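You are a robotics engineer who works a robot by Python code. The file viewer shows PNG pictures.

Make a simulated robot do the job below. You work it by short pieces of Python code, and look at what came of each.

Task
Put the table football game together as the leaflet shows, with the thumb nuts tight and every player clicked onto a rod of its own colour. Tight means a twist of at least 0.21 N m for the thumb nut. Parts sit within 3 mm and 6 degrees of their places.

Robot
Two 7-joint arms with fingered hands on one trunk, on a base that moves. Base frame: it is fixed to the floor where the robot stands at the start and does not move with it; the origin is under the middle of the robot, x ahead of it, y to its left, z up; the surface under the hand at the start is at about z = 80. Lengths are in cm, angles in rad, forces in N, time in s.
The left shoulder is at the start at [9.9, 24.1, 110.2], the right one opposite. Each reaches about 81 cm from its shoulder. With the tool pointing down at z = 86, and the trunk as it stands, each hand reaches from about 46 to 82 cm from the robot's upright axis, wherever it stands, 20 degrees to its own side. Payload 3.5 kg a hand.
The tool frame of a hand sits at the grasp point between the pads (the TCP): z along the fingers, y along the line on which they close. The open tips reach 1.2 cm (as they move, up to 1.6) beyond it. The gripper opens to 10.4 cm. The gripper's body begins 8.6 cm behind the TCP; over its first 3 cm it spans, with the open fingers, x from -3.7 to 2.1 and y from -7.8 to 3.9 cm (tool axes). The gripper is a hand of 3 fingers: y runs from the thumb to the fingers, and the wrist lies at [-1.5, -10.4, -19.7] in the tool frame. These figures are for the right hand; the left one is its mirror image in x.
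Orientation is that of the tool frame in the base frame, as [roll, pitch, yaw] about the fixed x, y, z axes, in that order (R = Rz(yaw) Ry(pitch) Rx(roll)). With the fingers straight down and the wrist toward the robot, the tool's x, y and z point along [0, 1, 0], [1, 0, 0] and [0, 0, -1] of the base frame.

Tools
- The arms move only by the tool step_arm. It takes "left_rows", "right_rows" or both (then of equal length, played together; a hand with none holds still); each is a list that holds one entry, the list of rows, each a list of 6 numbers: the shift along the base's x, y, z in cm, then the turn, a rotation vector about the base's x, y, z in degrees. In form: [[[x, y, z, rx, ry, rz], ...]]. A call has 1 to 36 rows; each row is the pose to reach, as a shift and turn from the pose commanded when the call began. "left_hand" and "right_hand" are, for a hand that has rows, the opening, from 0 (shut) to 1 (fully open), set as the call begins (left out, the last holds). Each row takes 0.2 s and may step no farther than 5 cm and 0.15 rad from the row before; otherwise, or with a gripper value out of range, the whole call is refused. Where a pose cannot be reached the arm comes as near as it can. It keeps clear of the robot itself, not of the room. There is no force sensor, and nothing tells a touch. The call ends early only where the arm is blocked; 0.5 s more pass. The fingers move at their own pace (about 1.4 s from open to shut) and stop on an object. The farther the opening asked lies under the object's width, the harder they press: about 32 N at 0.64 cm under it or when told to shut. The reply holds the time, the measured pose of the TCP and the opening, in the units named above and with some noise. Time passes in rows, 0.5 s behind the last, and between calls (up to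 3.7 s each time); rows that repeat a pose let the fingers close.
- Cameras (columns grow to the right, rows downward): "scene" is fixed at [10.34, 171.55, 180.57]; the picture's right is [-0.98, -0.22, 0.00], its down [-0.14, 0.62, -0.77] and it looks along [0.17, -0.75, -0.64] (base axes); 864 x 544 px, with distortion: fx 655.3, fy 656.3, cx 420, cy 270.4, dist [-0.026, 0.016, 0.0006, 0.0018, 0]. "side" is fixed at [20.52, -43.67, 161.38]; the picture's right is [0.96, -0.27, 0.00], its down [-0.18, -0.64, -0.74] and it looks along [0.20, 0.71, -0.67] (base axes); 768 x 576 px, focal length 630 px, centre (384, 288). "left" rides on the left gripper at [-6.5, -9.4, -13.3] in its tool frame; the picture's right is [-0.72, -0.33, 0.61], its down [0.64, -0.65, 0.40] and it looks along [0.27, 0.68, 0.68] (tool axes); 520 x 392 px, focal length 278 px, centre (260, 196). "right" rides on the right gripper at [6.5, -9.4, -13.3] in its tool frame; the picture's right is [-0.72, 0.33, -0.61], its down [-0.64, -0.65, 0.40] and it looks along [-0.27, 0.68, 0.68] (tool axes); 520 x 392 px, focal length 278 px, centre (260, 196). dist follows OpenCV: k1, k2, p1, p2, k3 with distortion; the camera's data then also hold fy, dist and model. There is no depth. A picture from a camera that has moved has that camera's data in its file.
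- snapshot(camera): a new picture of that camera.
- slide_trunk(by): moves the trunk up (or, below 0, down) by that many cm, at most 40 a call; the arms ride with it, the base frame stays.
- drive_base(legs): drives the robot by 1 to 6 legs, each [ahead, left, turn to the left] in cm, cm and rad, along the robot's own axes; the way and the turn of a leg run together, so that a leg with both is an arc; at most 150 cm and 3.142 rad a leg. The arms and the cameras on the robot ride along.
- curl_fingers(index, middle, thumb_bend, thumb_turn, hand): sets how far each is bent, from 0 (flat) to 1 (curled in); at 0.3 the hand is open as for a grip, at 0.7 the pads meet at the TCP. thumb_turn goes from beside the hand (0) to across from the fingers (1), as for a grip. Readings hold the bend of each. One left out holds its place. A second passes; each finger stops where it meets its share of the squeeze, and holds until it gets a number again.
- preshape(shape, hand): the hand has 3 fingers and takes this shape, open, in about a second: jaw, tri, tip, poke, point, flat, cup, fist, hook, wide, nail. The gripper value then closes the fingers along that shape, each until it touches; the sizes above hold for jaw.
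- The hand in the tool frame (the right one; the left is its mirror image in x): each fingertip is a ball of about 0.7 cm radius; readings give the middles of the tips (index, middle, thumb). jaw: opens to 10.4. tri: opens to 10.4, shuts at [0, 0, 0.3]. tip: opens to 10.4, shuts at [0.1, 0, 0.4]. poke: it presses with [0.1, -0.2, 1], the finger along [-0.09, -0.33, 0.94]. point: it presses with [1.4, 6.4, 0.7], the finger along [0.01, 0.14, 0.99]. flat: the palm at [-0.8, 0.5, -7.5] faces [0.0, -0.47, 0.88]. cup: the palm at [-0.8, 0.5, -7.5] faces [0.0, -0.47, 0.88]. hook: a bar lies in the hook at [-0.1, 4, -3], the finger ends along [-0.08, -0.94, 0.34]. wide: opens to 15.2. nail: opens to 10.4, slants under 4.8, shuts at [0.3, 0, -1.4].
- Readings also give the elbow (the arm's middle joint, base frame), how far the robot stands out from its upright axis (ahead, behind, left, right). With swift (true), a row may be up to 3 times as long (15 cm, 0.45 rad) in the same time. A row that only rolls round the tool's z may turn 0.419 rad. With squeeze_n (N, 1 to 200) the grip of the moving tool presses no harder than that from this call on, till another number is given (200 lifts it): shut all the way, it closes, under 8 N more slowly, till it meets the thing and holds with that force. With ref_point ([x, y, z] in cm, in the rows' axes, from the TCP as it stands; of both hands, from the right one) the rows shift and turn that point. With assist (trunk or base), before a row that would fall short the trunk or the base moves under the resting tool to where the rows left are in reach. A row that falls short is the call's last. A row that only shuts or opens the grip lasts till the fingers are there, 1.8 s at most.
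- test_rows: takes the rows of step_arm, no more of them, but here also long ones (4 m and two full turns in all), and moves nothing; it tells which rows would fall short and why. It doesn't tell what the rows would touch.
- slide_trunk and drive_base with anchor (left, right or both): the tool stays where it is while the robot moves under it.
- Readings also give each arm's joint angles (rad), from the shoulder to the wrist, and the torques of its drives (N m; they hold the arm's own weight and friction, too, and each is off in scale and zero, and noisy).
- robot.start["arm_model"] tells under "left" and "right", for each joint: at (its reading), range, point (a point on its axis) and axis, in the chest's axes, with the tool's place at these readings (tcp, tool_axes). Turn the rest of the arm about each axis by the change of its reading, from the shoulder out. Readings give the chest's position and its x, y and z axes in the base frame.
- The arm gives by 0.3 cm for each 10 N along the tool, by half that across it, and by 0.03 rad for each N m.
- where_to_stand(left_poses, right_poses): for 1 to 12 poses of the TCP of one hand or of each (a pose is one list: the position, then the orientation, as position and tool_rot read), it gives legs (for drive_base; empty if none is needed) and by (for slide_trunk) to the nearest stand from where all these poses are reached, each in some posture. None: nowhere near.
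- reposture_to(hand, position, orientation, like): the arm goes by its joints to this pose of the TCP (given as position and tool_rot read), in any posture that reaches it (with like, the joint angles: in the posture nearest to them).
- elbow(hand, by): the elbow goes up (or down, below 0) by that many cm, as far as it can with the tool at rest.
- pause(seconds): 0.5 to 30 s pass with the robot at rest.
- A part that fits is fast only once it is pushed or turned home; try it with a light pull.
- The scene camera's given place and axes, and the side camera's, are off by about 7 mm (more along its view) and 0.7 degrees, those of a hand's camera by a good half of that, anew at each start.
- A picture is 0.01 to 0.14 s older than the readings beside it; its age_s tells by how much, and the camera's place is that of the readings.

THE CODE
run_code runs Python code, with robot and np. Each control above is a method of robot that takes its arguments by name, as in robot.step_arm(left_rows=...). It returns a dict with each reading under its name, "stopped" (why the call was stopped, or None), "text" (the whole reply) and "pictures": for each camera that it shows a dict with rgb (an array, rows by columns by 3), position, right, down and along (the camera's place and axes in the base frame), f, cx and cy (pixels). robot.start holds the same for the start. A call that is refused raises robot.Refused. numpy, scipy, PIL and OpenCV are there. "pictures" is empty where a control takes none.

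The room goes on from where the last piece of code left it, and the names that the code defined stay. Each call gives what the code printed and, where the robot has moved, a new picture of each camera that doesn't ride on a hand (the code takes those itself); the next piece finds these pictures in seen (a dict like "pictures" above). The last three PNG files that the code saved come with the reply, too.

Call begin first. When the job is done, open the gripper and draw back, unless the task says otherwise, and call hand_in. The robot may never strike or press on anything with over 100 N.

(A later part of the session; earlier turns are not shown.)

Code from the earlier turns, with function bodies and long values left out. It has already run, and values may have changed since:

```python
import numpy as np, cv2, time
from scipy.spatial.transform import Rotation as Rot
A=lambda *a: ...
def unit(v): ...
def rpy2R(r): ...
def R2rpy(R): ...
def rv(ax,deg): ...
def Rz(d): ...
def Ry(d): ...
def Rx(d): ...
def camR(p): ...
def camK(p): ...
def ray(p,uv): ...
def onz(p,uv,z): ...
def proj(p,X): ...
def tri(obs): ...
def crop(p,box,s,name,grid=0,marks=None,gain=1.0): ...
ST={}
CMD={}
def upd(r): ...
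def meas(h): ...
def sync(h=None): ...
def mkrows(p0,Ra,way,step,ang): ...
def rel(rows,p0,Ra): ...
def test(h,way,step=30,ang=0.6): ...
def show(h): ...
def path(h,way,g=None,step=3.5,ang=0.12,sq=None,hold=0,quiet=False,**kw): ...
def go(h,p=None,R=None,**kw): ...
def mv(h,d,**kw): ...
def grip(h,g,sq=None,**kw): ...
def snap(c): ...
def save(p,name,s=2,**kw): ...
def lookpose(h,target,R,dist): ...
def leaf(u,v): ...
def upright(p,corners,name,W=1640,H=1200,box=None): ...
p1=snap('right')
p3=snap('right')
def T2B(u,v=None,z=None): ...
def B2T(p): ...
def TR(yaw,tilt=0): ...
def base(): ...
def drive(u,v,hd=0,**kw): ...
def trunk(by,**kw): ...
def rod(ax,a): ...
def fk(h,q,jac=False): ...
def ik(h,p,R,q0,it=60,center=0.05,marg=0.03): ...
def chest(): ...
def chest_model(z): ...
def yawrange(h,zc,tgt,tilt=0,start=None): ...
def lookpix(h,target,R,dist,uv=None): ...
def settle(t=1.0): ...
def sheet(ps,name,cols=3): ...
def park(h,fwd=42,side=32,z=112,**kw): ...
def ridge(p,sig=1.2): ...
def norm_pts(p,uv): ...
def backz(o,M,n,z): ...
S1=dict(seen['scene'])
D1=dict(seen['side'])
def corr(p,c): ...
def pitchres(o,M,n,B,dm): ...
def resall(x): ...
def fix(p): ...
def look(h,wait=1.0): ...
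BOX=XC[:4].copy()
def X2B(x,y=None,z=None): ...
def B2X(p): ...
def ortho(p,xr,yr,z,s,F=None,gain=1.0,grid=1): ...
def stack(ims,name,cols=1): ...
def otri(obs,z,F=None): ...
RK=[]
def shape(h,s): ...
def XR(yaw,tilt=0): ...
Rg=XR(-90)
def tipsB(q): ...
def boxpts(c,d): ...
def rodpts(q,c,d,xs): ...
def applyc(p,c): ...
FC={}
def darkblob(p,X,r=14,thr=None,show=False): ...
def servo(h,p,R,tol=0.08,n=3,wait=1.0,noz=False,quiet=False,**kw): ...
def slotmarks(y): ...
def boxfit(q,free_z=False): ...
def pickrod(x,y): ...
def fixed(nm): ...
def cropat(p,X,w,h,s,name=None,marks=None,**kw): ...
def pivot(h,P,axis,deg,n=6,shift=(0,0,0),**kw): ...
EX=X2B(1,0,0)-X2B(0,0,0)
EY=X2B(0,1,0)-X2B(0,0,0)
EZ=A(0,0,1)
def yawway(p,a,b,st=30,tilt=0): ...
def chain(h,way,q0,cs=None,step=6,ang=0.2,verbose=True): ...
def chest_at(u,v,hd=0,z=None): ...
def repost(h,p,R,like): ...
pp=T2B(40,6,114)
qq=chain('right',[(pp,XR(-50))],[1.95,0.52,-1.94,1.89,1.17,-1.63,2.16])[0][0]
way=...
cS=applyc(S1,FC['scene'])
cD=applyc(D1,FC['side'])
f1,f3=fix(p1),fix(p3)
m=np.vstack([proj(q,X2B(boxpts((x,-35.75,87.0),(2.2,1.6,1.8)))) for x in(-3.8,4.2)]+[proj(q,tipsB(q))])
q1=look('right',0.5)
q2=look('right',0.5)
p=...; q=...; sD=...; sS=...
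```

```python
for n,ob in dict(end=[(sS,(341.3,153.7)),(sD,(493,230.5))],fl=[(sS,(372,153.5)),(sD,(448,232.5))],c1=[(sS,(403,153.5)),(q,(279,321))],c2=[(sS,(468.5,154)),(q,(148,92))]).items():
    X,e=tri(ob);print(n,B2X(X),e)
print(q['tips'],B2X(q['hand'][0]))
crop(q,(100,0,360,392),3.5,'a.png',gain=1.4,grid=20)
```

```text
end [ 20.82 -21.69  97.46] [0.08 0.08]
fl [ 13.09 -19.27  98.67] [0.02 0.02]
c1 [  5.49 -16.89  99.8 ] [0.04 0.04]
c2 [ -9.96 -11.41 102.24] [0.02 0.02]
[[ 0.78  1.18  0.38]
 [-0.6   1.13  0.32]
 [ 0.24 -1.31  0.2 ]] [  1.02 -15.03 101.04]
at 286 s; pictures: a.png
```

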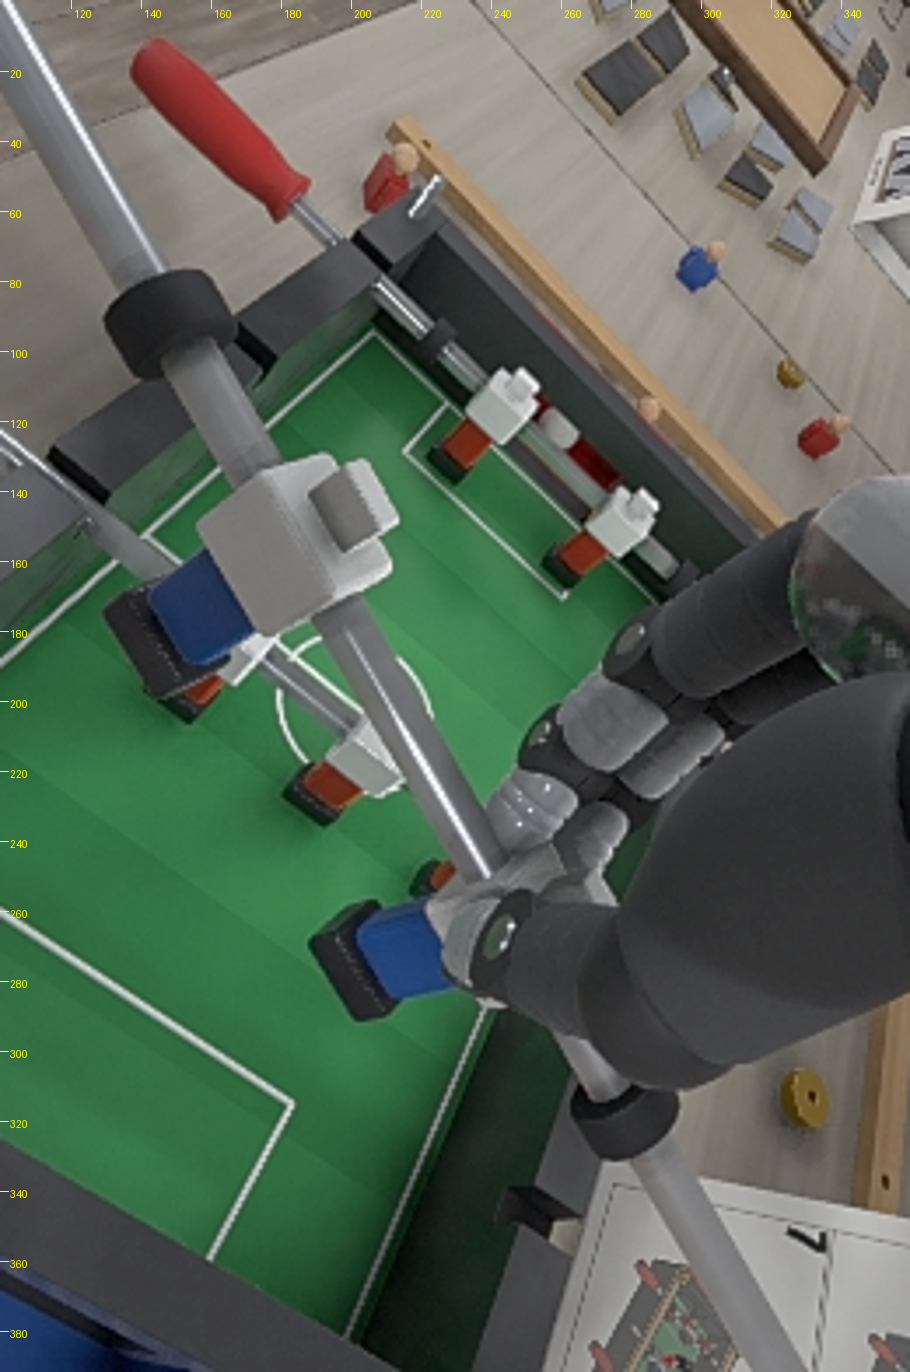

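```python
def rotto(a,b):
    a,b=unit(a),unit(b);c=np.cross(a,b);return Rot.from_rotvec(unit(c)*np.arctan2(np.linalg.norm(c),a@b)).as_matrix()
def rodtarget(hand,cen,dr,cen_t,dr_t):
    Q=rotto(dr,dr_t);return cen_t+Q@(hand[0]-cen),Q@hand[1]
cen=X2B(-2.25,-14.05,101.03);dr=X2B(20.82,-21.69,97.46)-X2B(-9.96,-11.41,102.24)
pt,Rt=rodtarget(q['hand'],cen,dr,X2B(-2,-15,92),EX);print(B2X(pt))
t=test('right',[(pt+A(0,0,7),Rt),(pt-A(0,0,4.5),Rt)]);print(t)
if 'every' in t:
    CMD['right']=q['hand']
    path('right',[(pt+A(0,0,7),Rt),(pt,Rt,2.5)])
    q5=look('right',0.5);sS=fixed('scene');sD=fixed('side')
    M=X2B(A([(-x-2,-15,92) for x in(-24,-16.3,-8.08,8.3,16.7)]))
    cropat(sS,X2B(1,-15,92),220,80,6,'a.png',M,gain=1.4,grid=10);cropat(sD,X2B(1,-15,92),260,160,5,'b.png',M,gain=1.4,grid=20);crop(q5,(100,0,360,392),3.5,'c.png',gain=1.4,grid=20,marks=proj(q5,M))
    print(q5['tips'])
```

```text
[  1.38 -14.91  92.51]
every row is in reach
right fingertips at the last pose, as now bent (base frame): [[39.0, 35.8, 87.6], [39.9, 36.6, 87.8], [40.7, 34.1, 87.9]]
right p [40.13 35.11 92.51] err [ 0.04 -0.1   0.  ] rerr [-0.02  0.12 -0.24] w 1.09 q [1.583, 0.476, -1.742, 1.241, 2.147, -0.993, -1.393]
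[[ 0.89  1.06  0.25]
 [-0.6   1.13  0.32]
 [ 0.24 -1.31  0.2 ]]
at 288 s; pictures: scene, side, a.png, b.png, c.png
```

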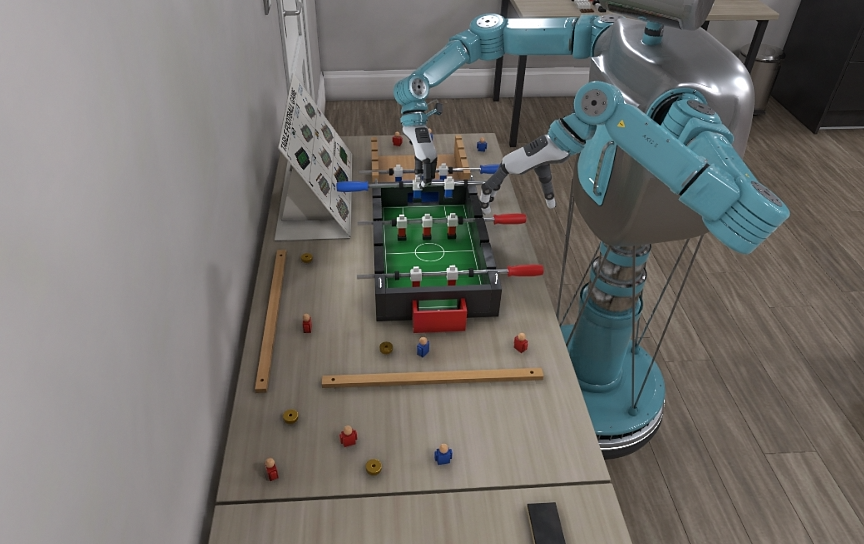

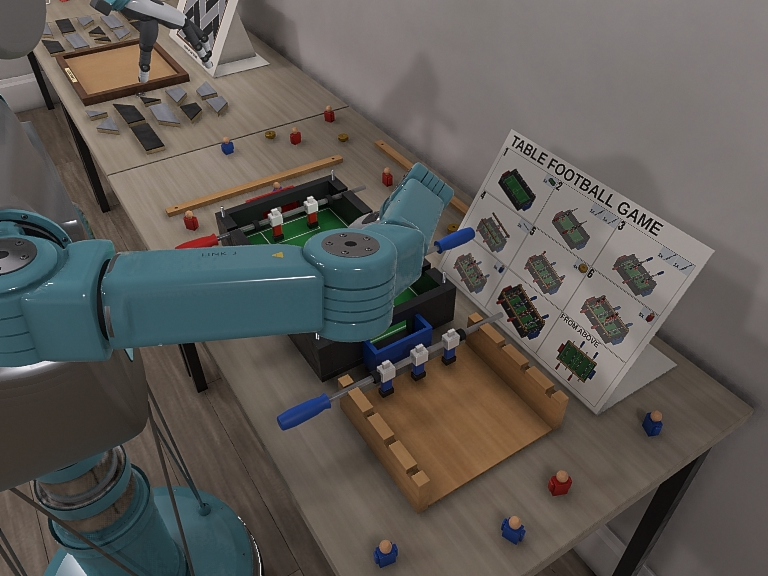

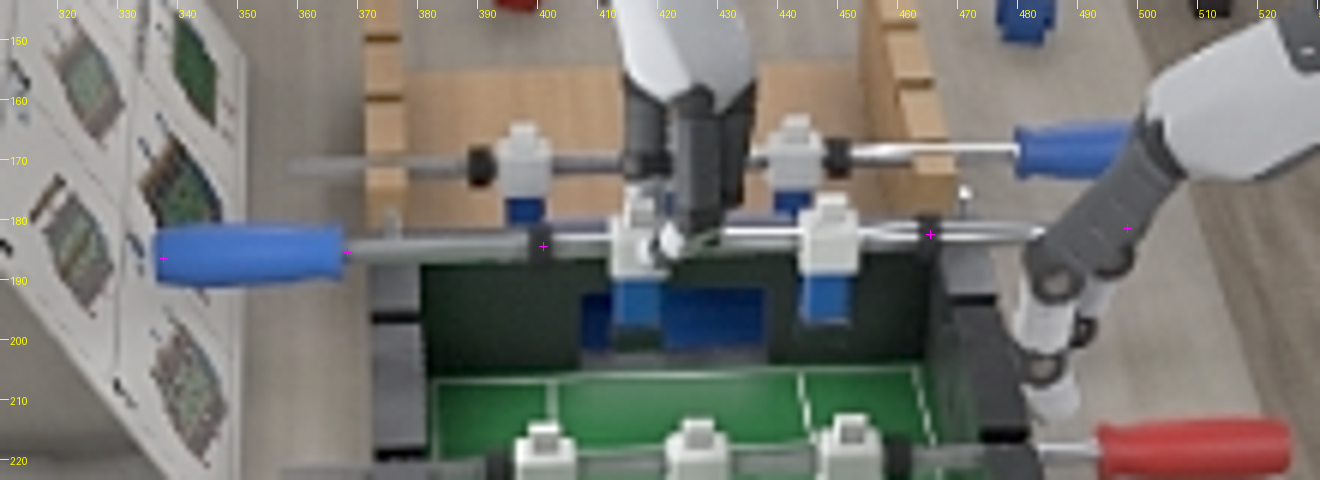

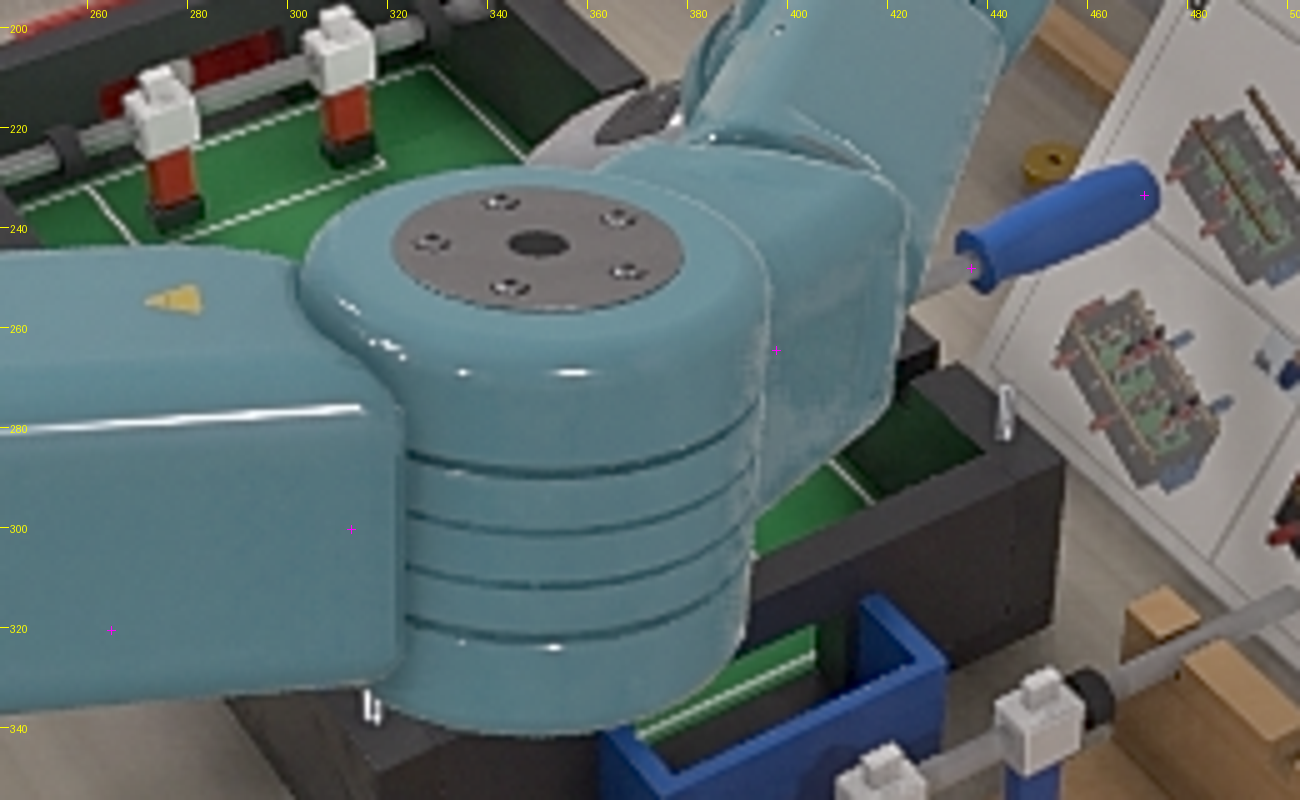

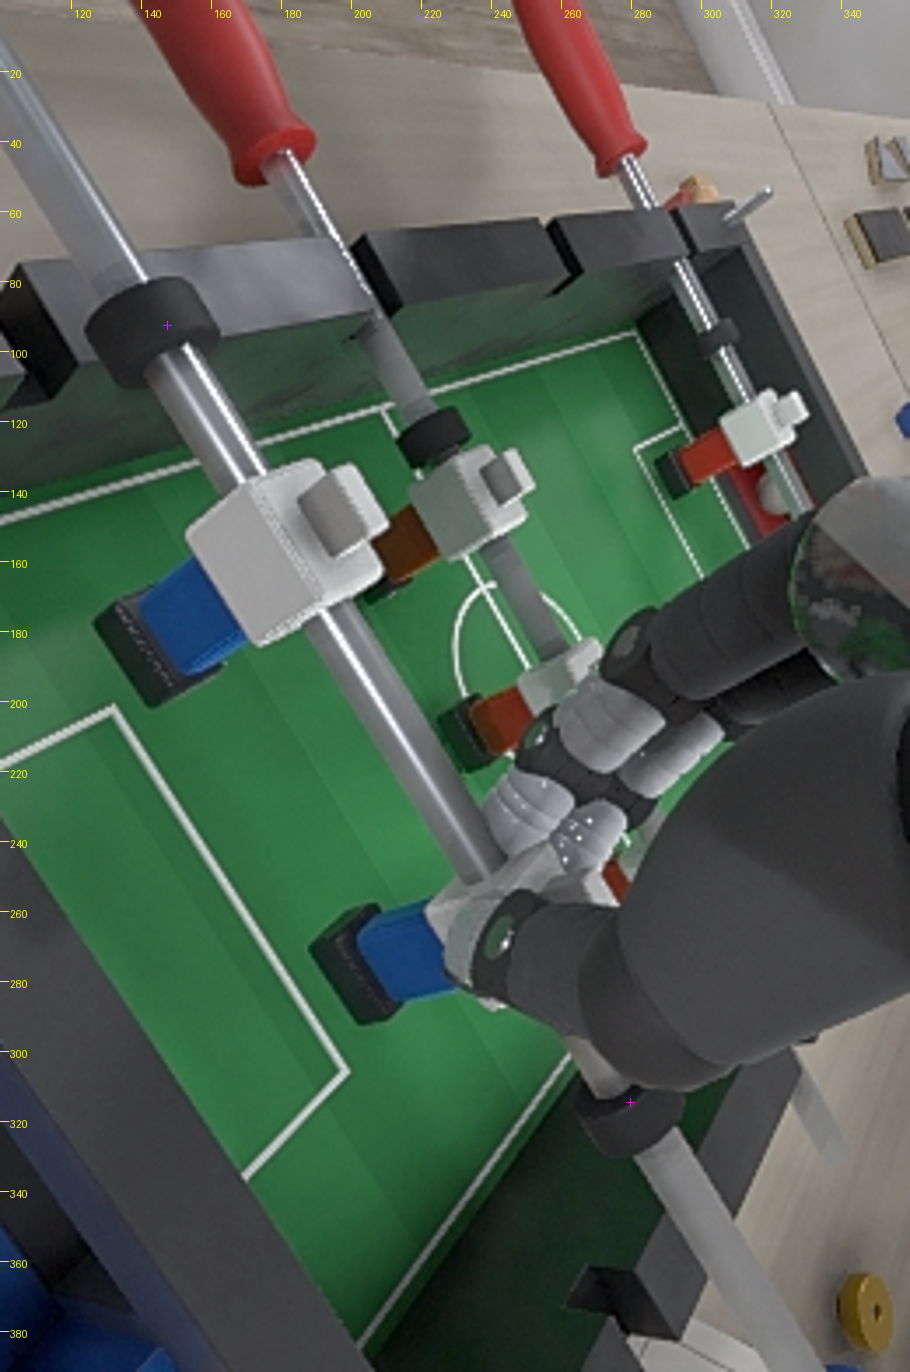

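```python
P_={}
for n,ob in dict(end=[(sS,(336.3,186.2)),(sD,(472,232))],fl=[(sS,(367.5,185.4)),(sD,(436.6,247))],c1=[(sS,(400.4,184.4)),(q5,(280,320))],c2=[(sS,(465.4,182.5)),(q5,(143,94.5))]).items():
    X,e=tri(ob);print(n,B2X(X),e);P_[n]=X
def rodline(P_):
    Xs=np.array(list(P_.values()));c=Xs.mean(0);d=np.linalg.svd(Xs-c)[2][0];d*=np.sign(d@(P_['c1']-P_['c2']))
    m=(P_['c1']+P_['c2'])/2;return c+d*((m-c)@d),d
cen,dr=rodline(P_);print(B2X(cen),dr@Rz(BOX[3]))
pt,Rt=rodtarget(q5['hand'],cen,dr,X2B(-2.05,-15,89.6),EX)
CMD['right']=q5['hand']
path('right',[(pt,Rt,1.2),(pt-A(0,0,1.45),Rt,0.5)])
q6=look('right',0.5);sS=fixed('scene');sD=fixed('side')
M=X2B(A([(-x-2,-15,87.9) for x in(-24,-16.3,-8.08,8.3,16.7)]))
cropat(sS,X2B(1,-15,88),220,80,6,'a.png',M,gain=1.4,grid=10);cropat(sD,X2B(1,-15,88),260,160,5,'b.png',M,gain=1.4,grid=20);crop(q6,(100,0,360,392),3.5,'c.png',gain=1.4,grid=20,marks=proj(q6,M))
```

```text
end [ 22.29 -14.84  92.19] [0.04 0.04]
fl [ 14.45 -14.81  92.14] [0.08 0.08]
c1 [  6.29 -15.19  91.97] [0.05 0.05]
c2 [-10.27 -15.27  91.88] [0. 0.]
[ -1.99 -15.18  91.94] [1.   0.02 0.01]
right p [39.99 35.39 89.5 ] err [0.02 0.18 0.79] rerr [ 0.17 -0.33  0.24] w 1.16 q [1.525, 0.449, -1.756, 1.189, 2.147, -0.953, -1.433]
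at 290 s; pictures: scene, side, a.png, b.png, c.png
```

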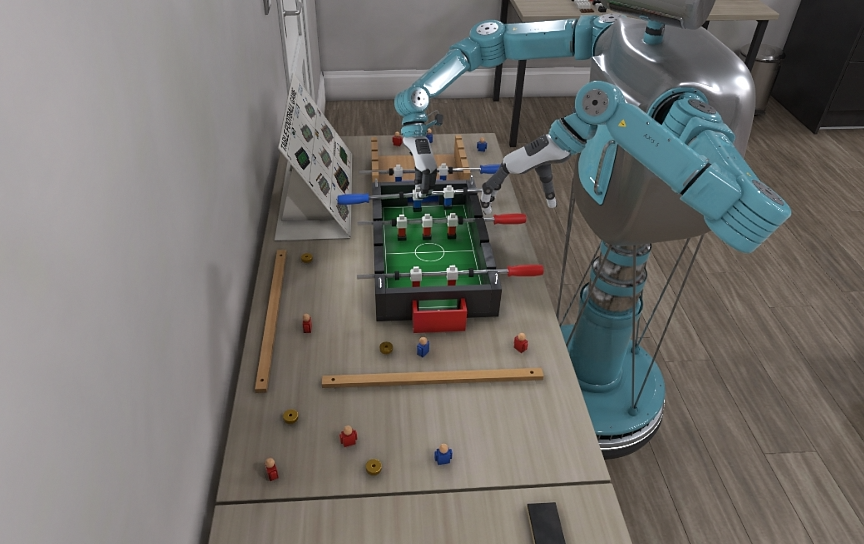

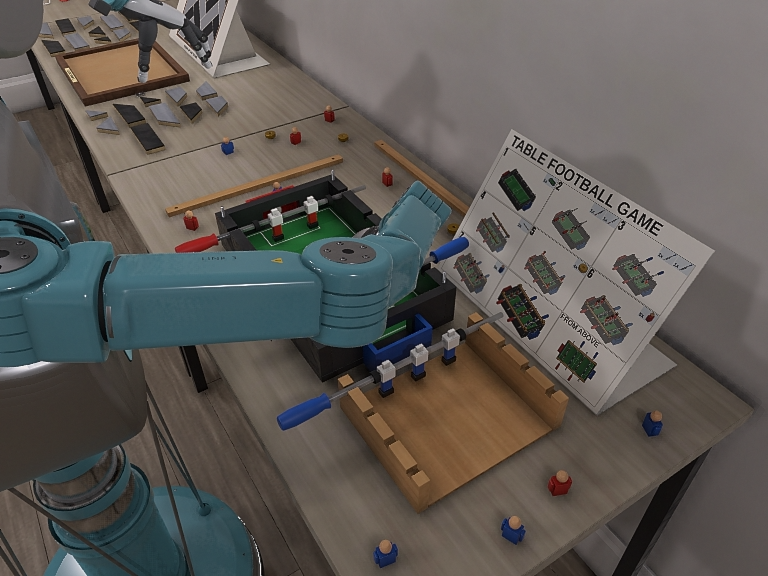

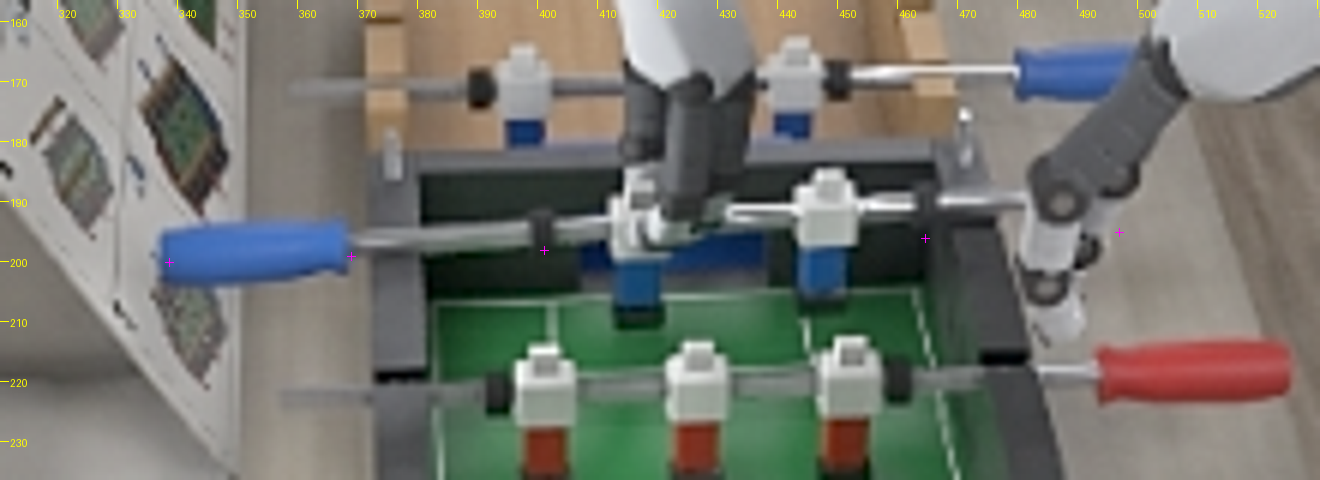

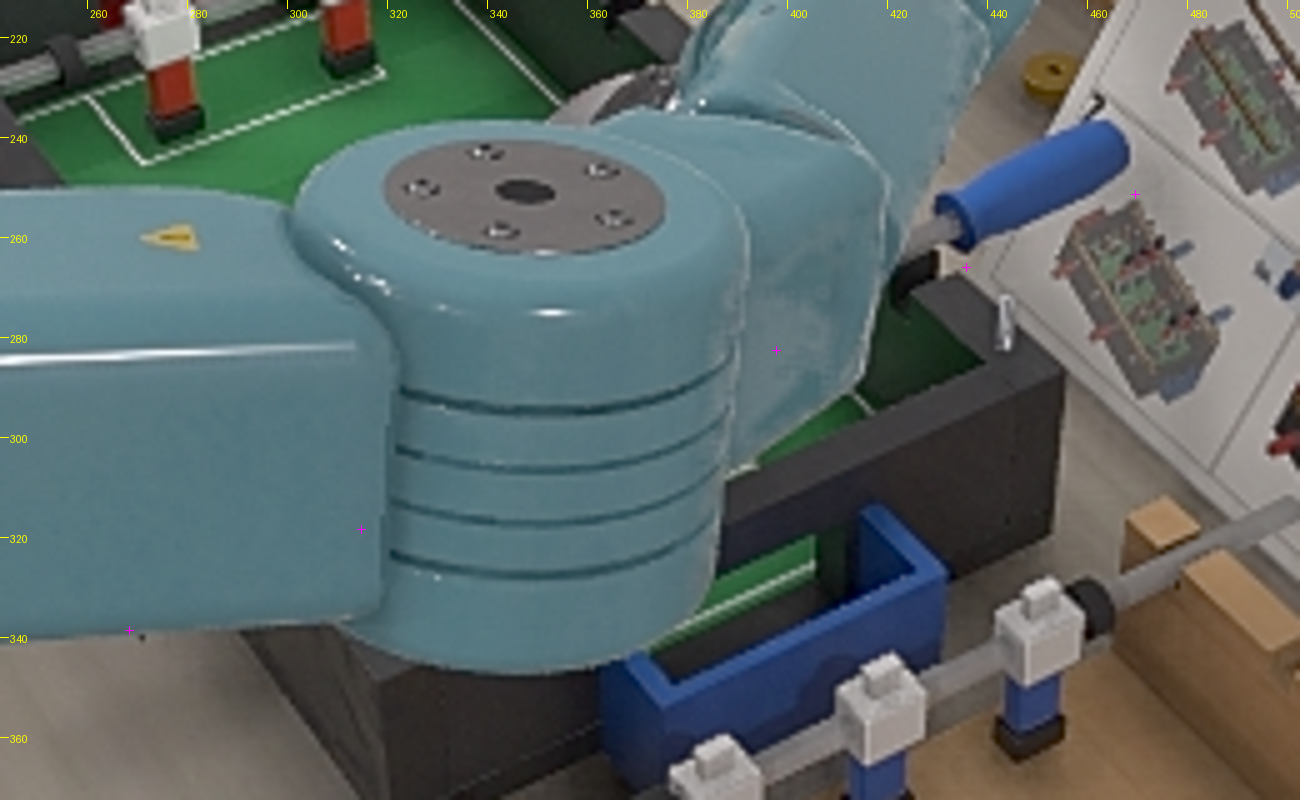

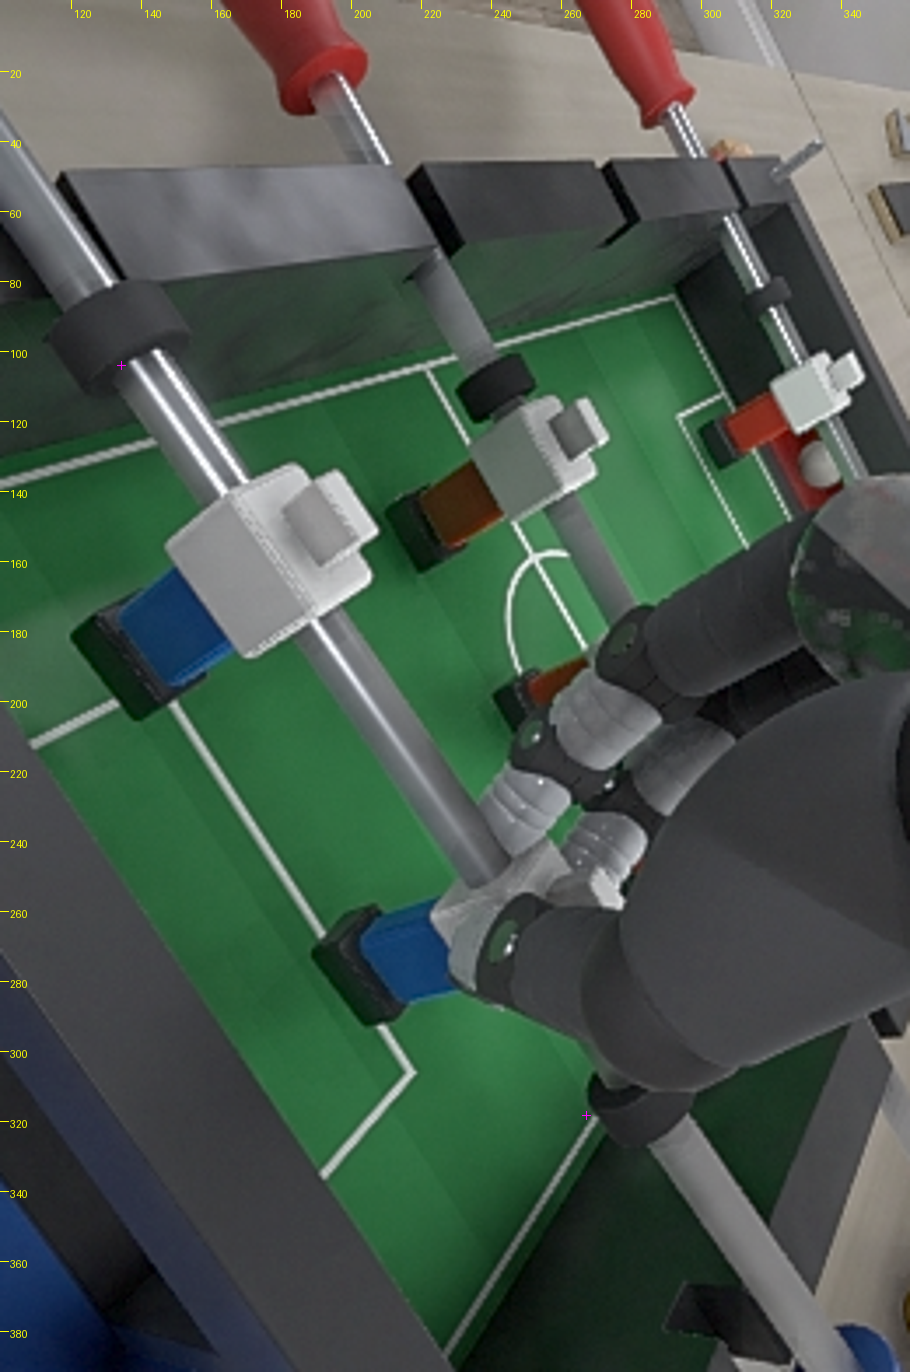

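```python
P_={}
for n,ob in dict(end=[(sS,(337.3,199)),(sD,(465.5,241.5))],fl=[(sS,(368.3,197.5)),(sD,(433.3,256.5))],c1=[(sS,(400.7,194.6)),(q6,(282.5,315.5))],c2=[(sS,(464.8,190.4)),(q6,(133.5,96.3))]).items():
    X,e=tri(ob);print(n,B2X(X),e);P_[n]=X
mv('right',(0,0,0.8),step=0.4)
q6=look('right',1);sS=fixed('scene');sD=fixed('side');print(q6['tips'])
cropat(sS,X2B(1,-15,88),220,80,6,'a.png',M,gain=1.4,grid=10);cropat(sD,X2B(16,-15,88),120,80,8,'b.png',M,gain=1.4,grid=10);crop(q6,(80,0,360,392),3.5,'c.png',gain=1.4,grid=20,marks=proj(q6,M))
```

```text
end [ 22.17 -13.5   89.23] [0.09 0.09]
fl [ 14.47 -13.84  89.23] [0.02 0.02]
c1 [  6.17 -14.76  89.15] [0.05 0.05]
c2 [-10.26 -15.74  89.19] [0.07 0.07]
right p [39.93 35.41 89.59] err [-0.04  0.2   0.08] rerr [-0.1  -0.23  0.5 ] w 1.15 q [1.527, 0.449, -1.754, 1.19, 2.143, -0.96, -1.426]
[[ 0.75  1.17  0.34]
 [-1.18  1.2   0.38]
 [-0.11 -1.35  0.13]]
at 291 s; pictures: scene, side, a.png, b.png, c.png
```

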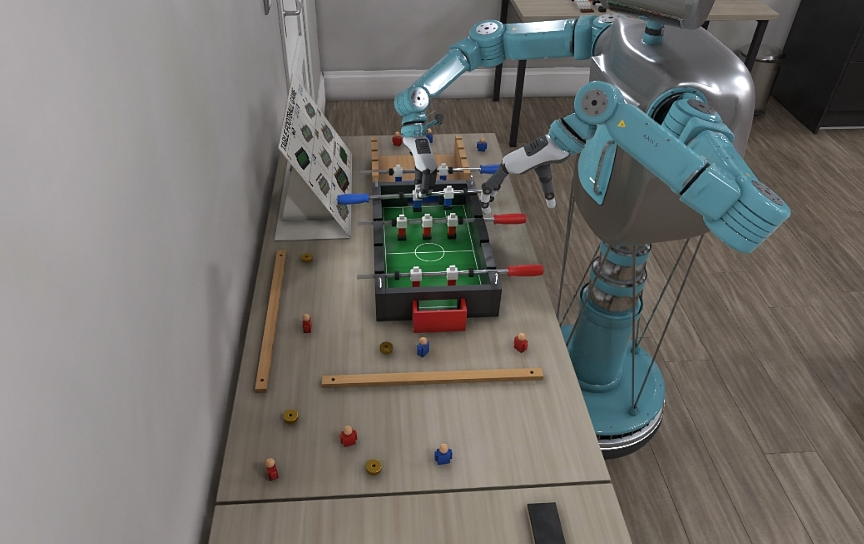

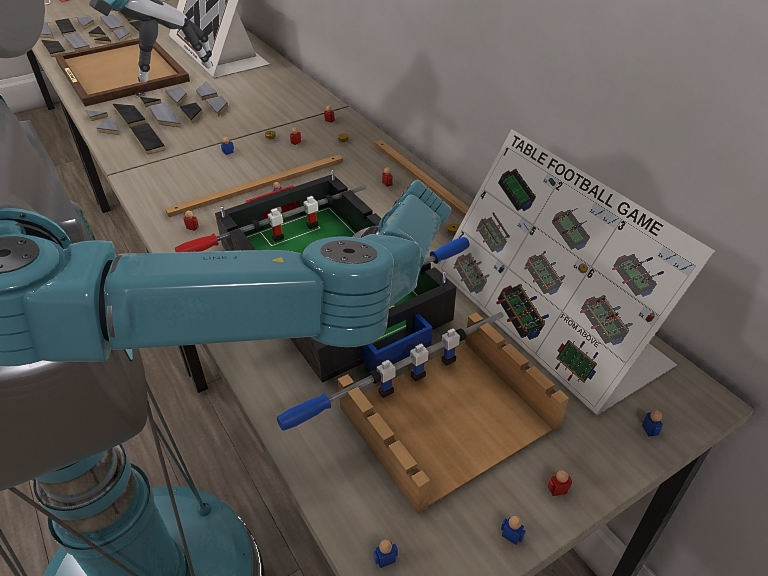

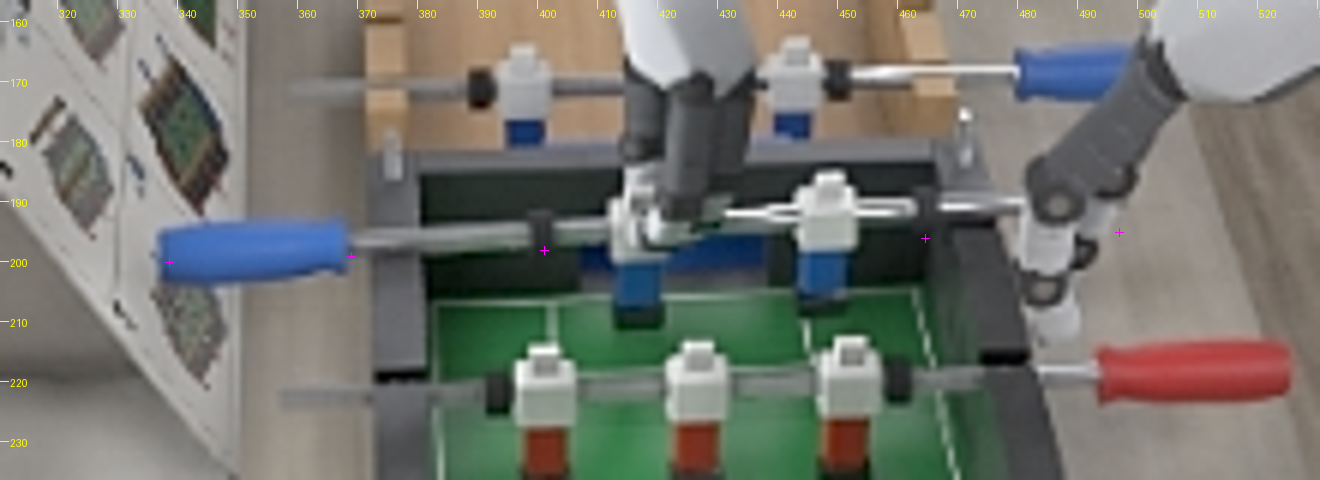

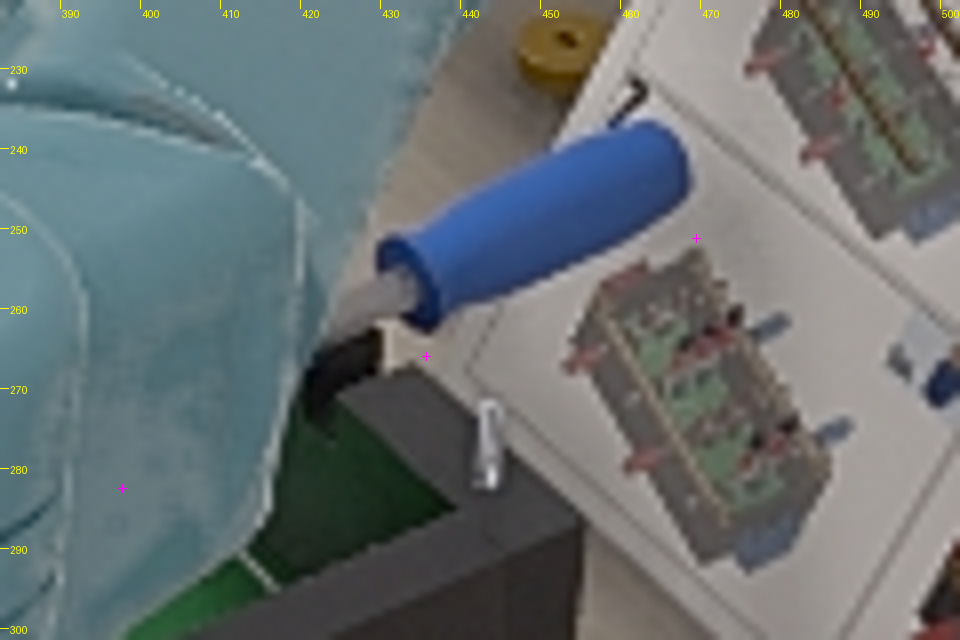

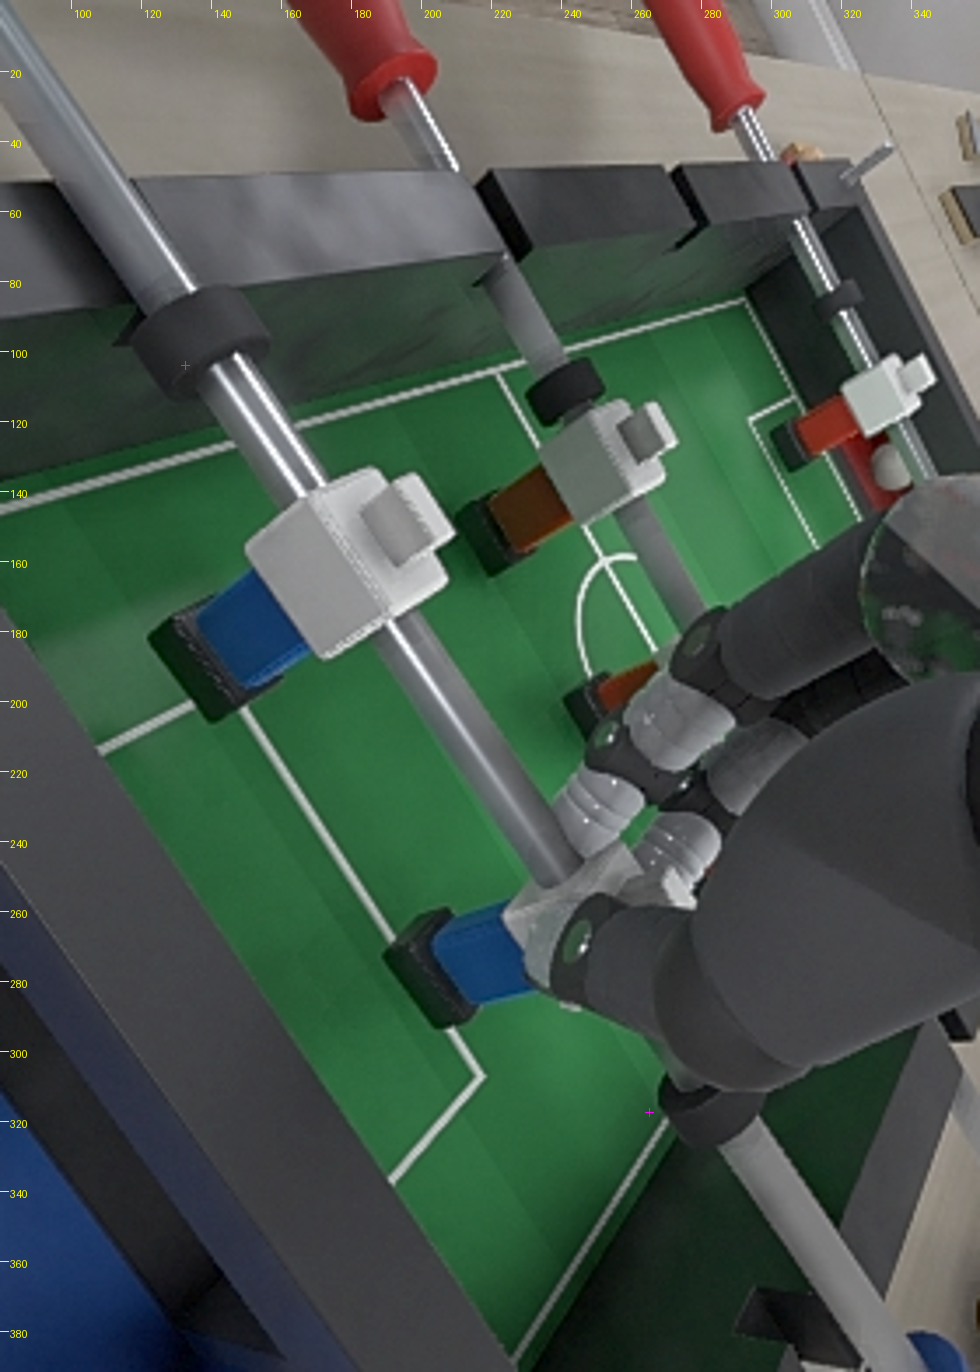

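```python
mv('right',(0,0,0.15),quiet=True)
pivot('right',X2B(-0.9,-15,89),EZ,-3.9,n=4,shift=-0.05*EY,quiet=True)
mv('right',(0,0,-0.55),step=0.3)
q6=look('right',0.5);sS=fixed('scene');sD=fixed('side');print(q6['tips'])
cropat(sS,X2B(1,-15,88),220,80,6,'a.png',M,gain=1.4,grid=10);cropat(sD,X2B(16,-15,88),120,80,8,'b.png',M,gain=1.4,grid=10);crop(q6,(80,0,360,392),3.5,'c.png',gain=1.4,grid=20,marks=proj(q6,M))
```

```text
right p [40.17 35.05 89.7 ] err [0.14 0.03 0.59] rerr [ 0.08 -0.11  0.31] w 1.12 q [1.529, 0.473, -1.761, 1.23, 2.121, -0.909, -1.351]
[[ 0.87  1.03  0.33]
 [-0.6   1.29  0.3 ]
 [-0.09 -1.26  0.27]]
at 294 s; pictures: scene, side, a.png, b.png, c.png
```

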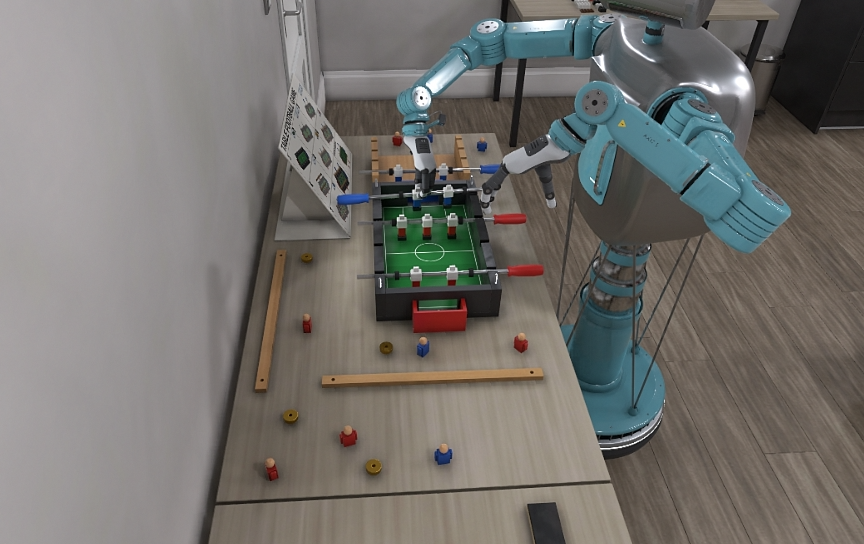

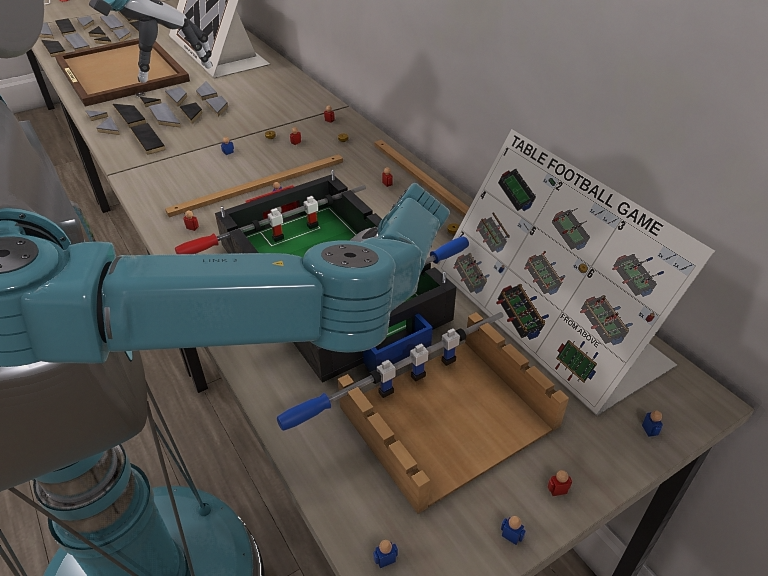

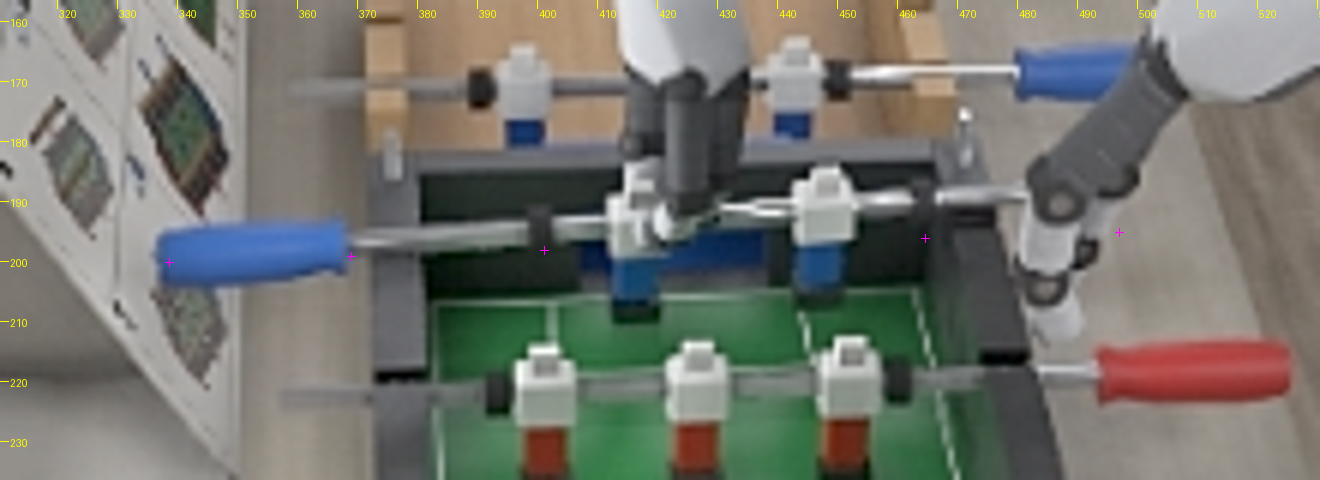

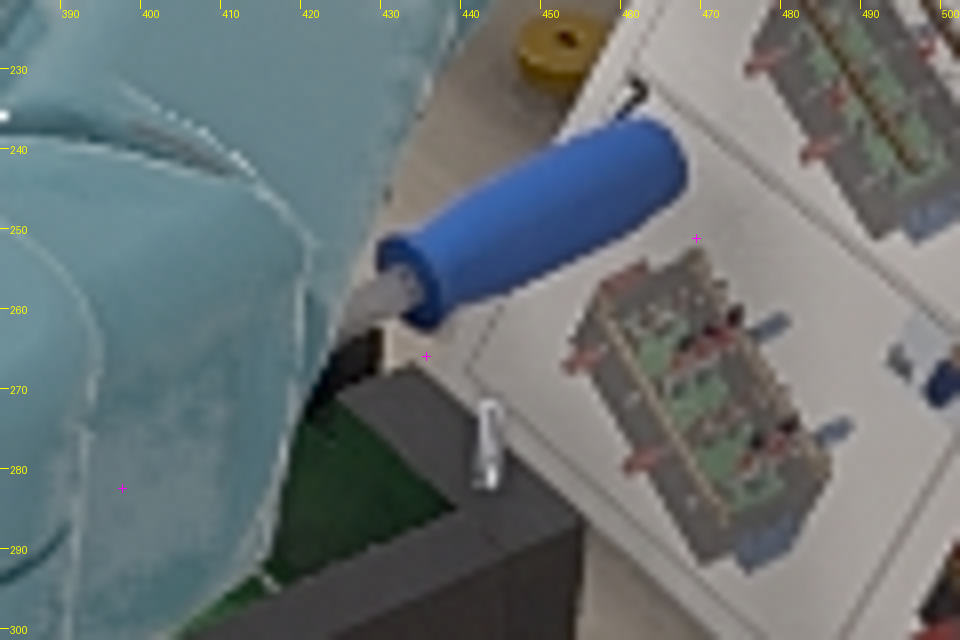

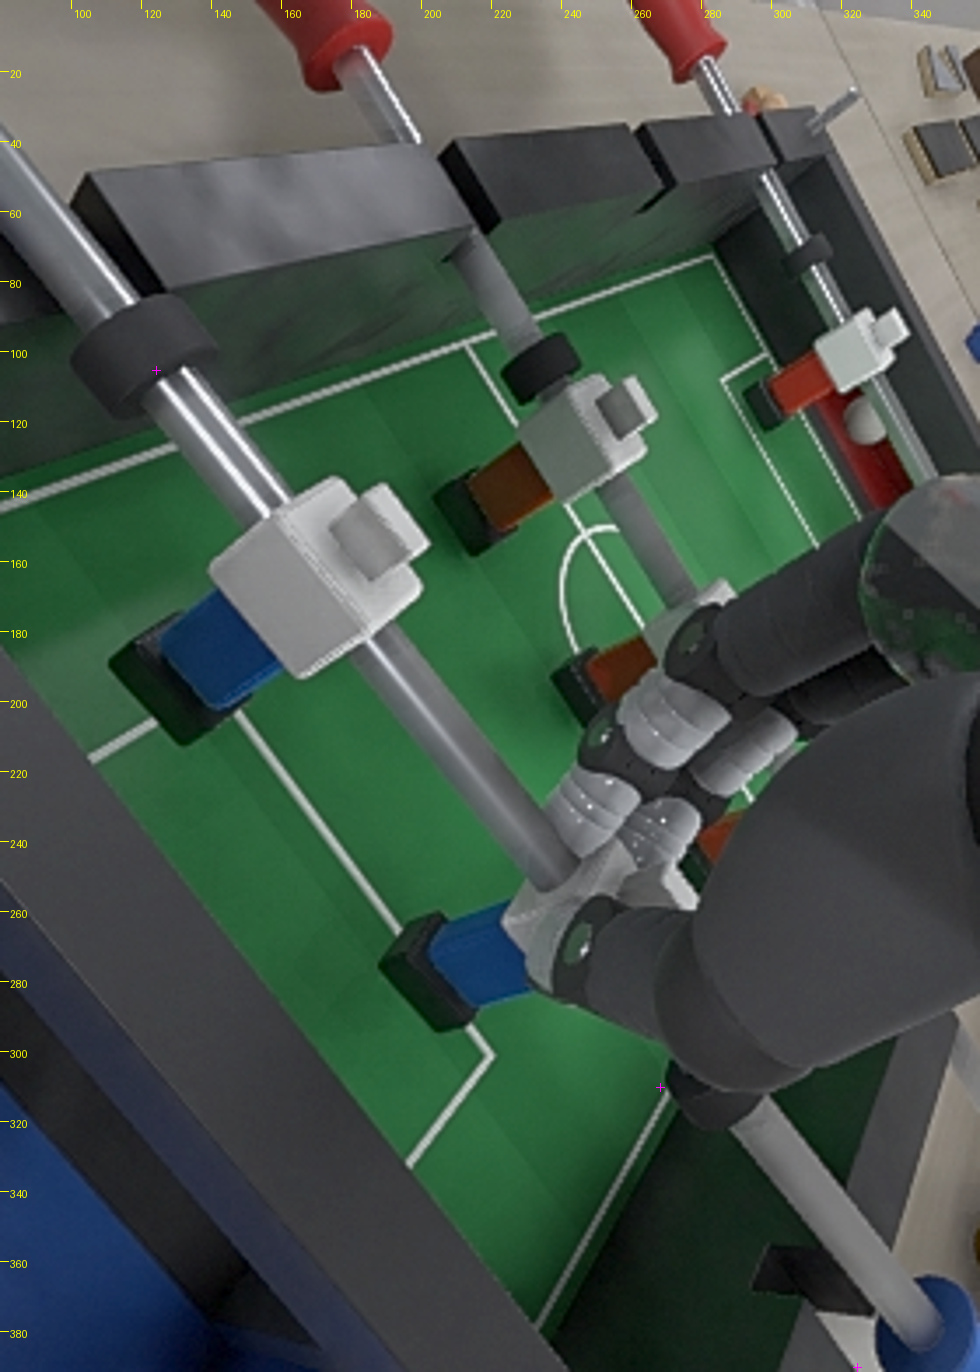

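```python
mv('right',(0,0,0.55),step=0.3)
shape('left','tri');grip('left',0.42,quiet=True)
pl=X2B(-16.2,-15.6,89.3)
print(test('left',[(pl+A(0,0,14)+10*EY,XR(-45)),(pl+A(0,0,8),XR(-90)),(pl,XR(-90))]))
print(B2X(A(ST['right_elbow'])),B2X(CMD['right'][0]),B2X(CMD['left'][0]))
```

```text
right p [40.01 35.14 89.65] err [-0.02  0.12 -0.01] rerr [-0.08 -0.07  0.41] w 1.12 q [1.532, 0.476, -1.759, 1.237, 2.115, -0.911, -1.342]
every row is in reach
left fingertips at the last pose, as now bent (base frame): [[23.4, 26.5, 88.8], [25.1, 27.1, 88.8], [22.5, 32.4, 88.9]]
[-17.99 -42.14 117.73] [  1.26 -15.06  89.66] [-12.87  29.28 115.14]
at 298 s; pictures: scene, side
```

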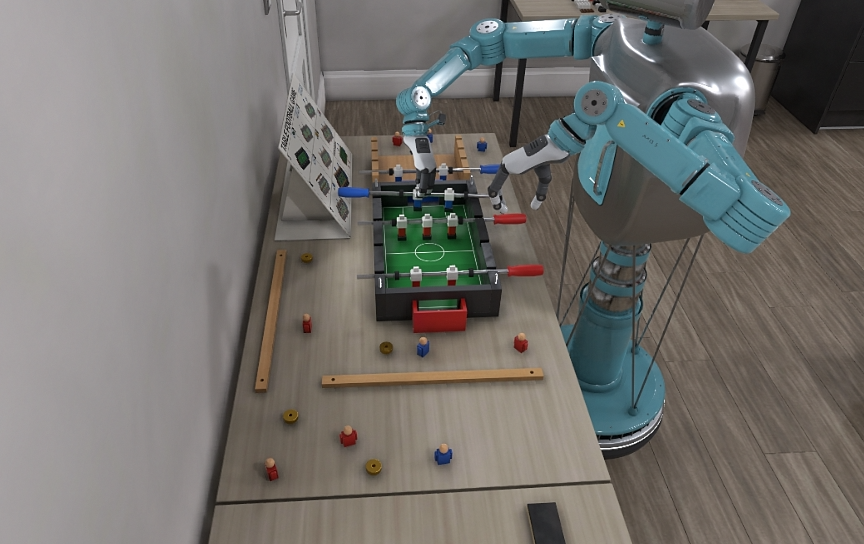

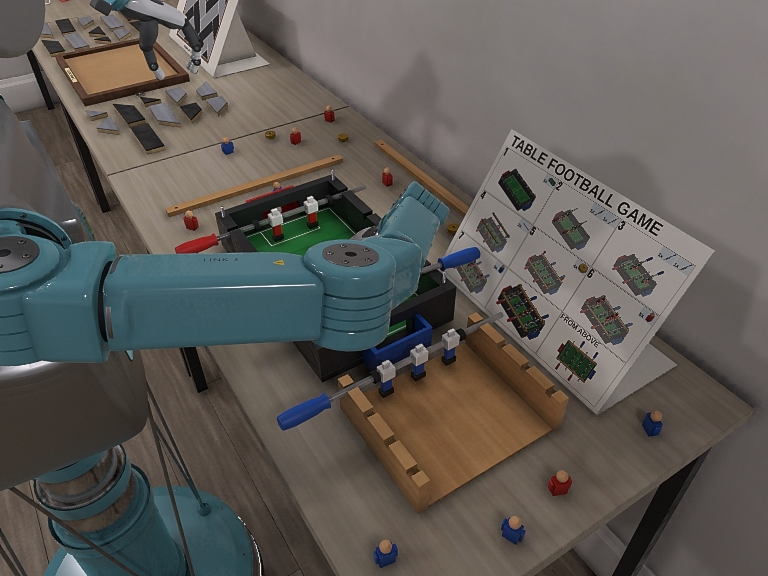

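```python
path('left',[(pl+A(0,0,14)+10*EY,XR(-45)),(pl+A(0,0,7),XR(-90))])
ql=look('left');q6=look('right',0);sS=fixed('scene');sD=fixed('side');print(q6['tips'])
M=X2B(A([(-x-2,-15,89.0) for x in(-24,-16.3,-8.08,8.3,16.7)]))
cropat(sS,X2B(1,-15,88),220,80,6,'a.png',M,gain=1.4,grid=10);save(ql,'b.png',marks=proj(ql,M),gain=1.4,grid=20);crop(q6,(80,0,360,392),3.5,'c.png',gain=1.4,grid=20,marks=proj(q6,M))
```

```text
left p [23.51 29.68 96.09] err [ 0.06  0.16 -0.21] rerr [-0.03 -0.01 -0.14] w 4.31 q [1.56, 0.269, -1.656, 1.854, 1.415, -0.845, 0.009]
[[ 0.92  0.99  0.18]
 [-0.96  1.34  0.39]
 [-0.1  -1.12  0.25]]
at 303 s; pictures: scene, side, a.png, b.png, c.png
```

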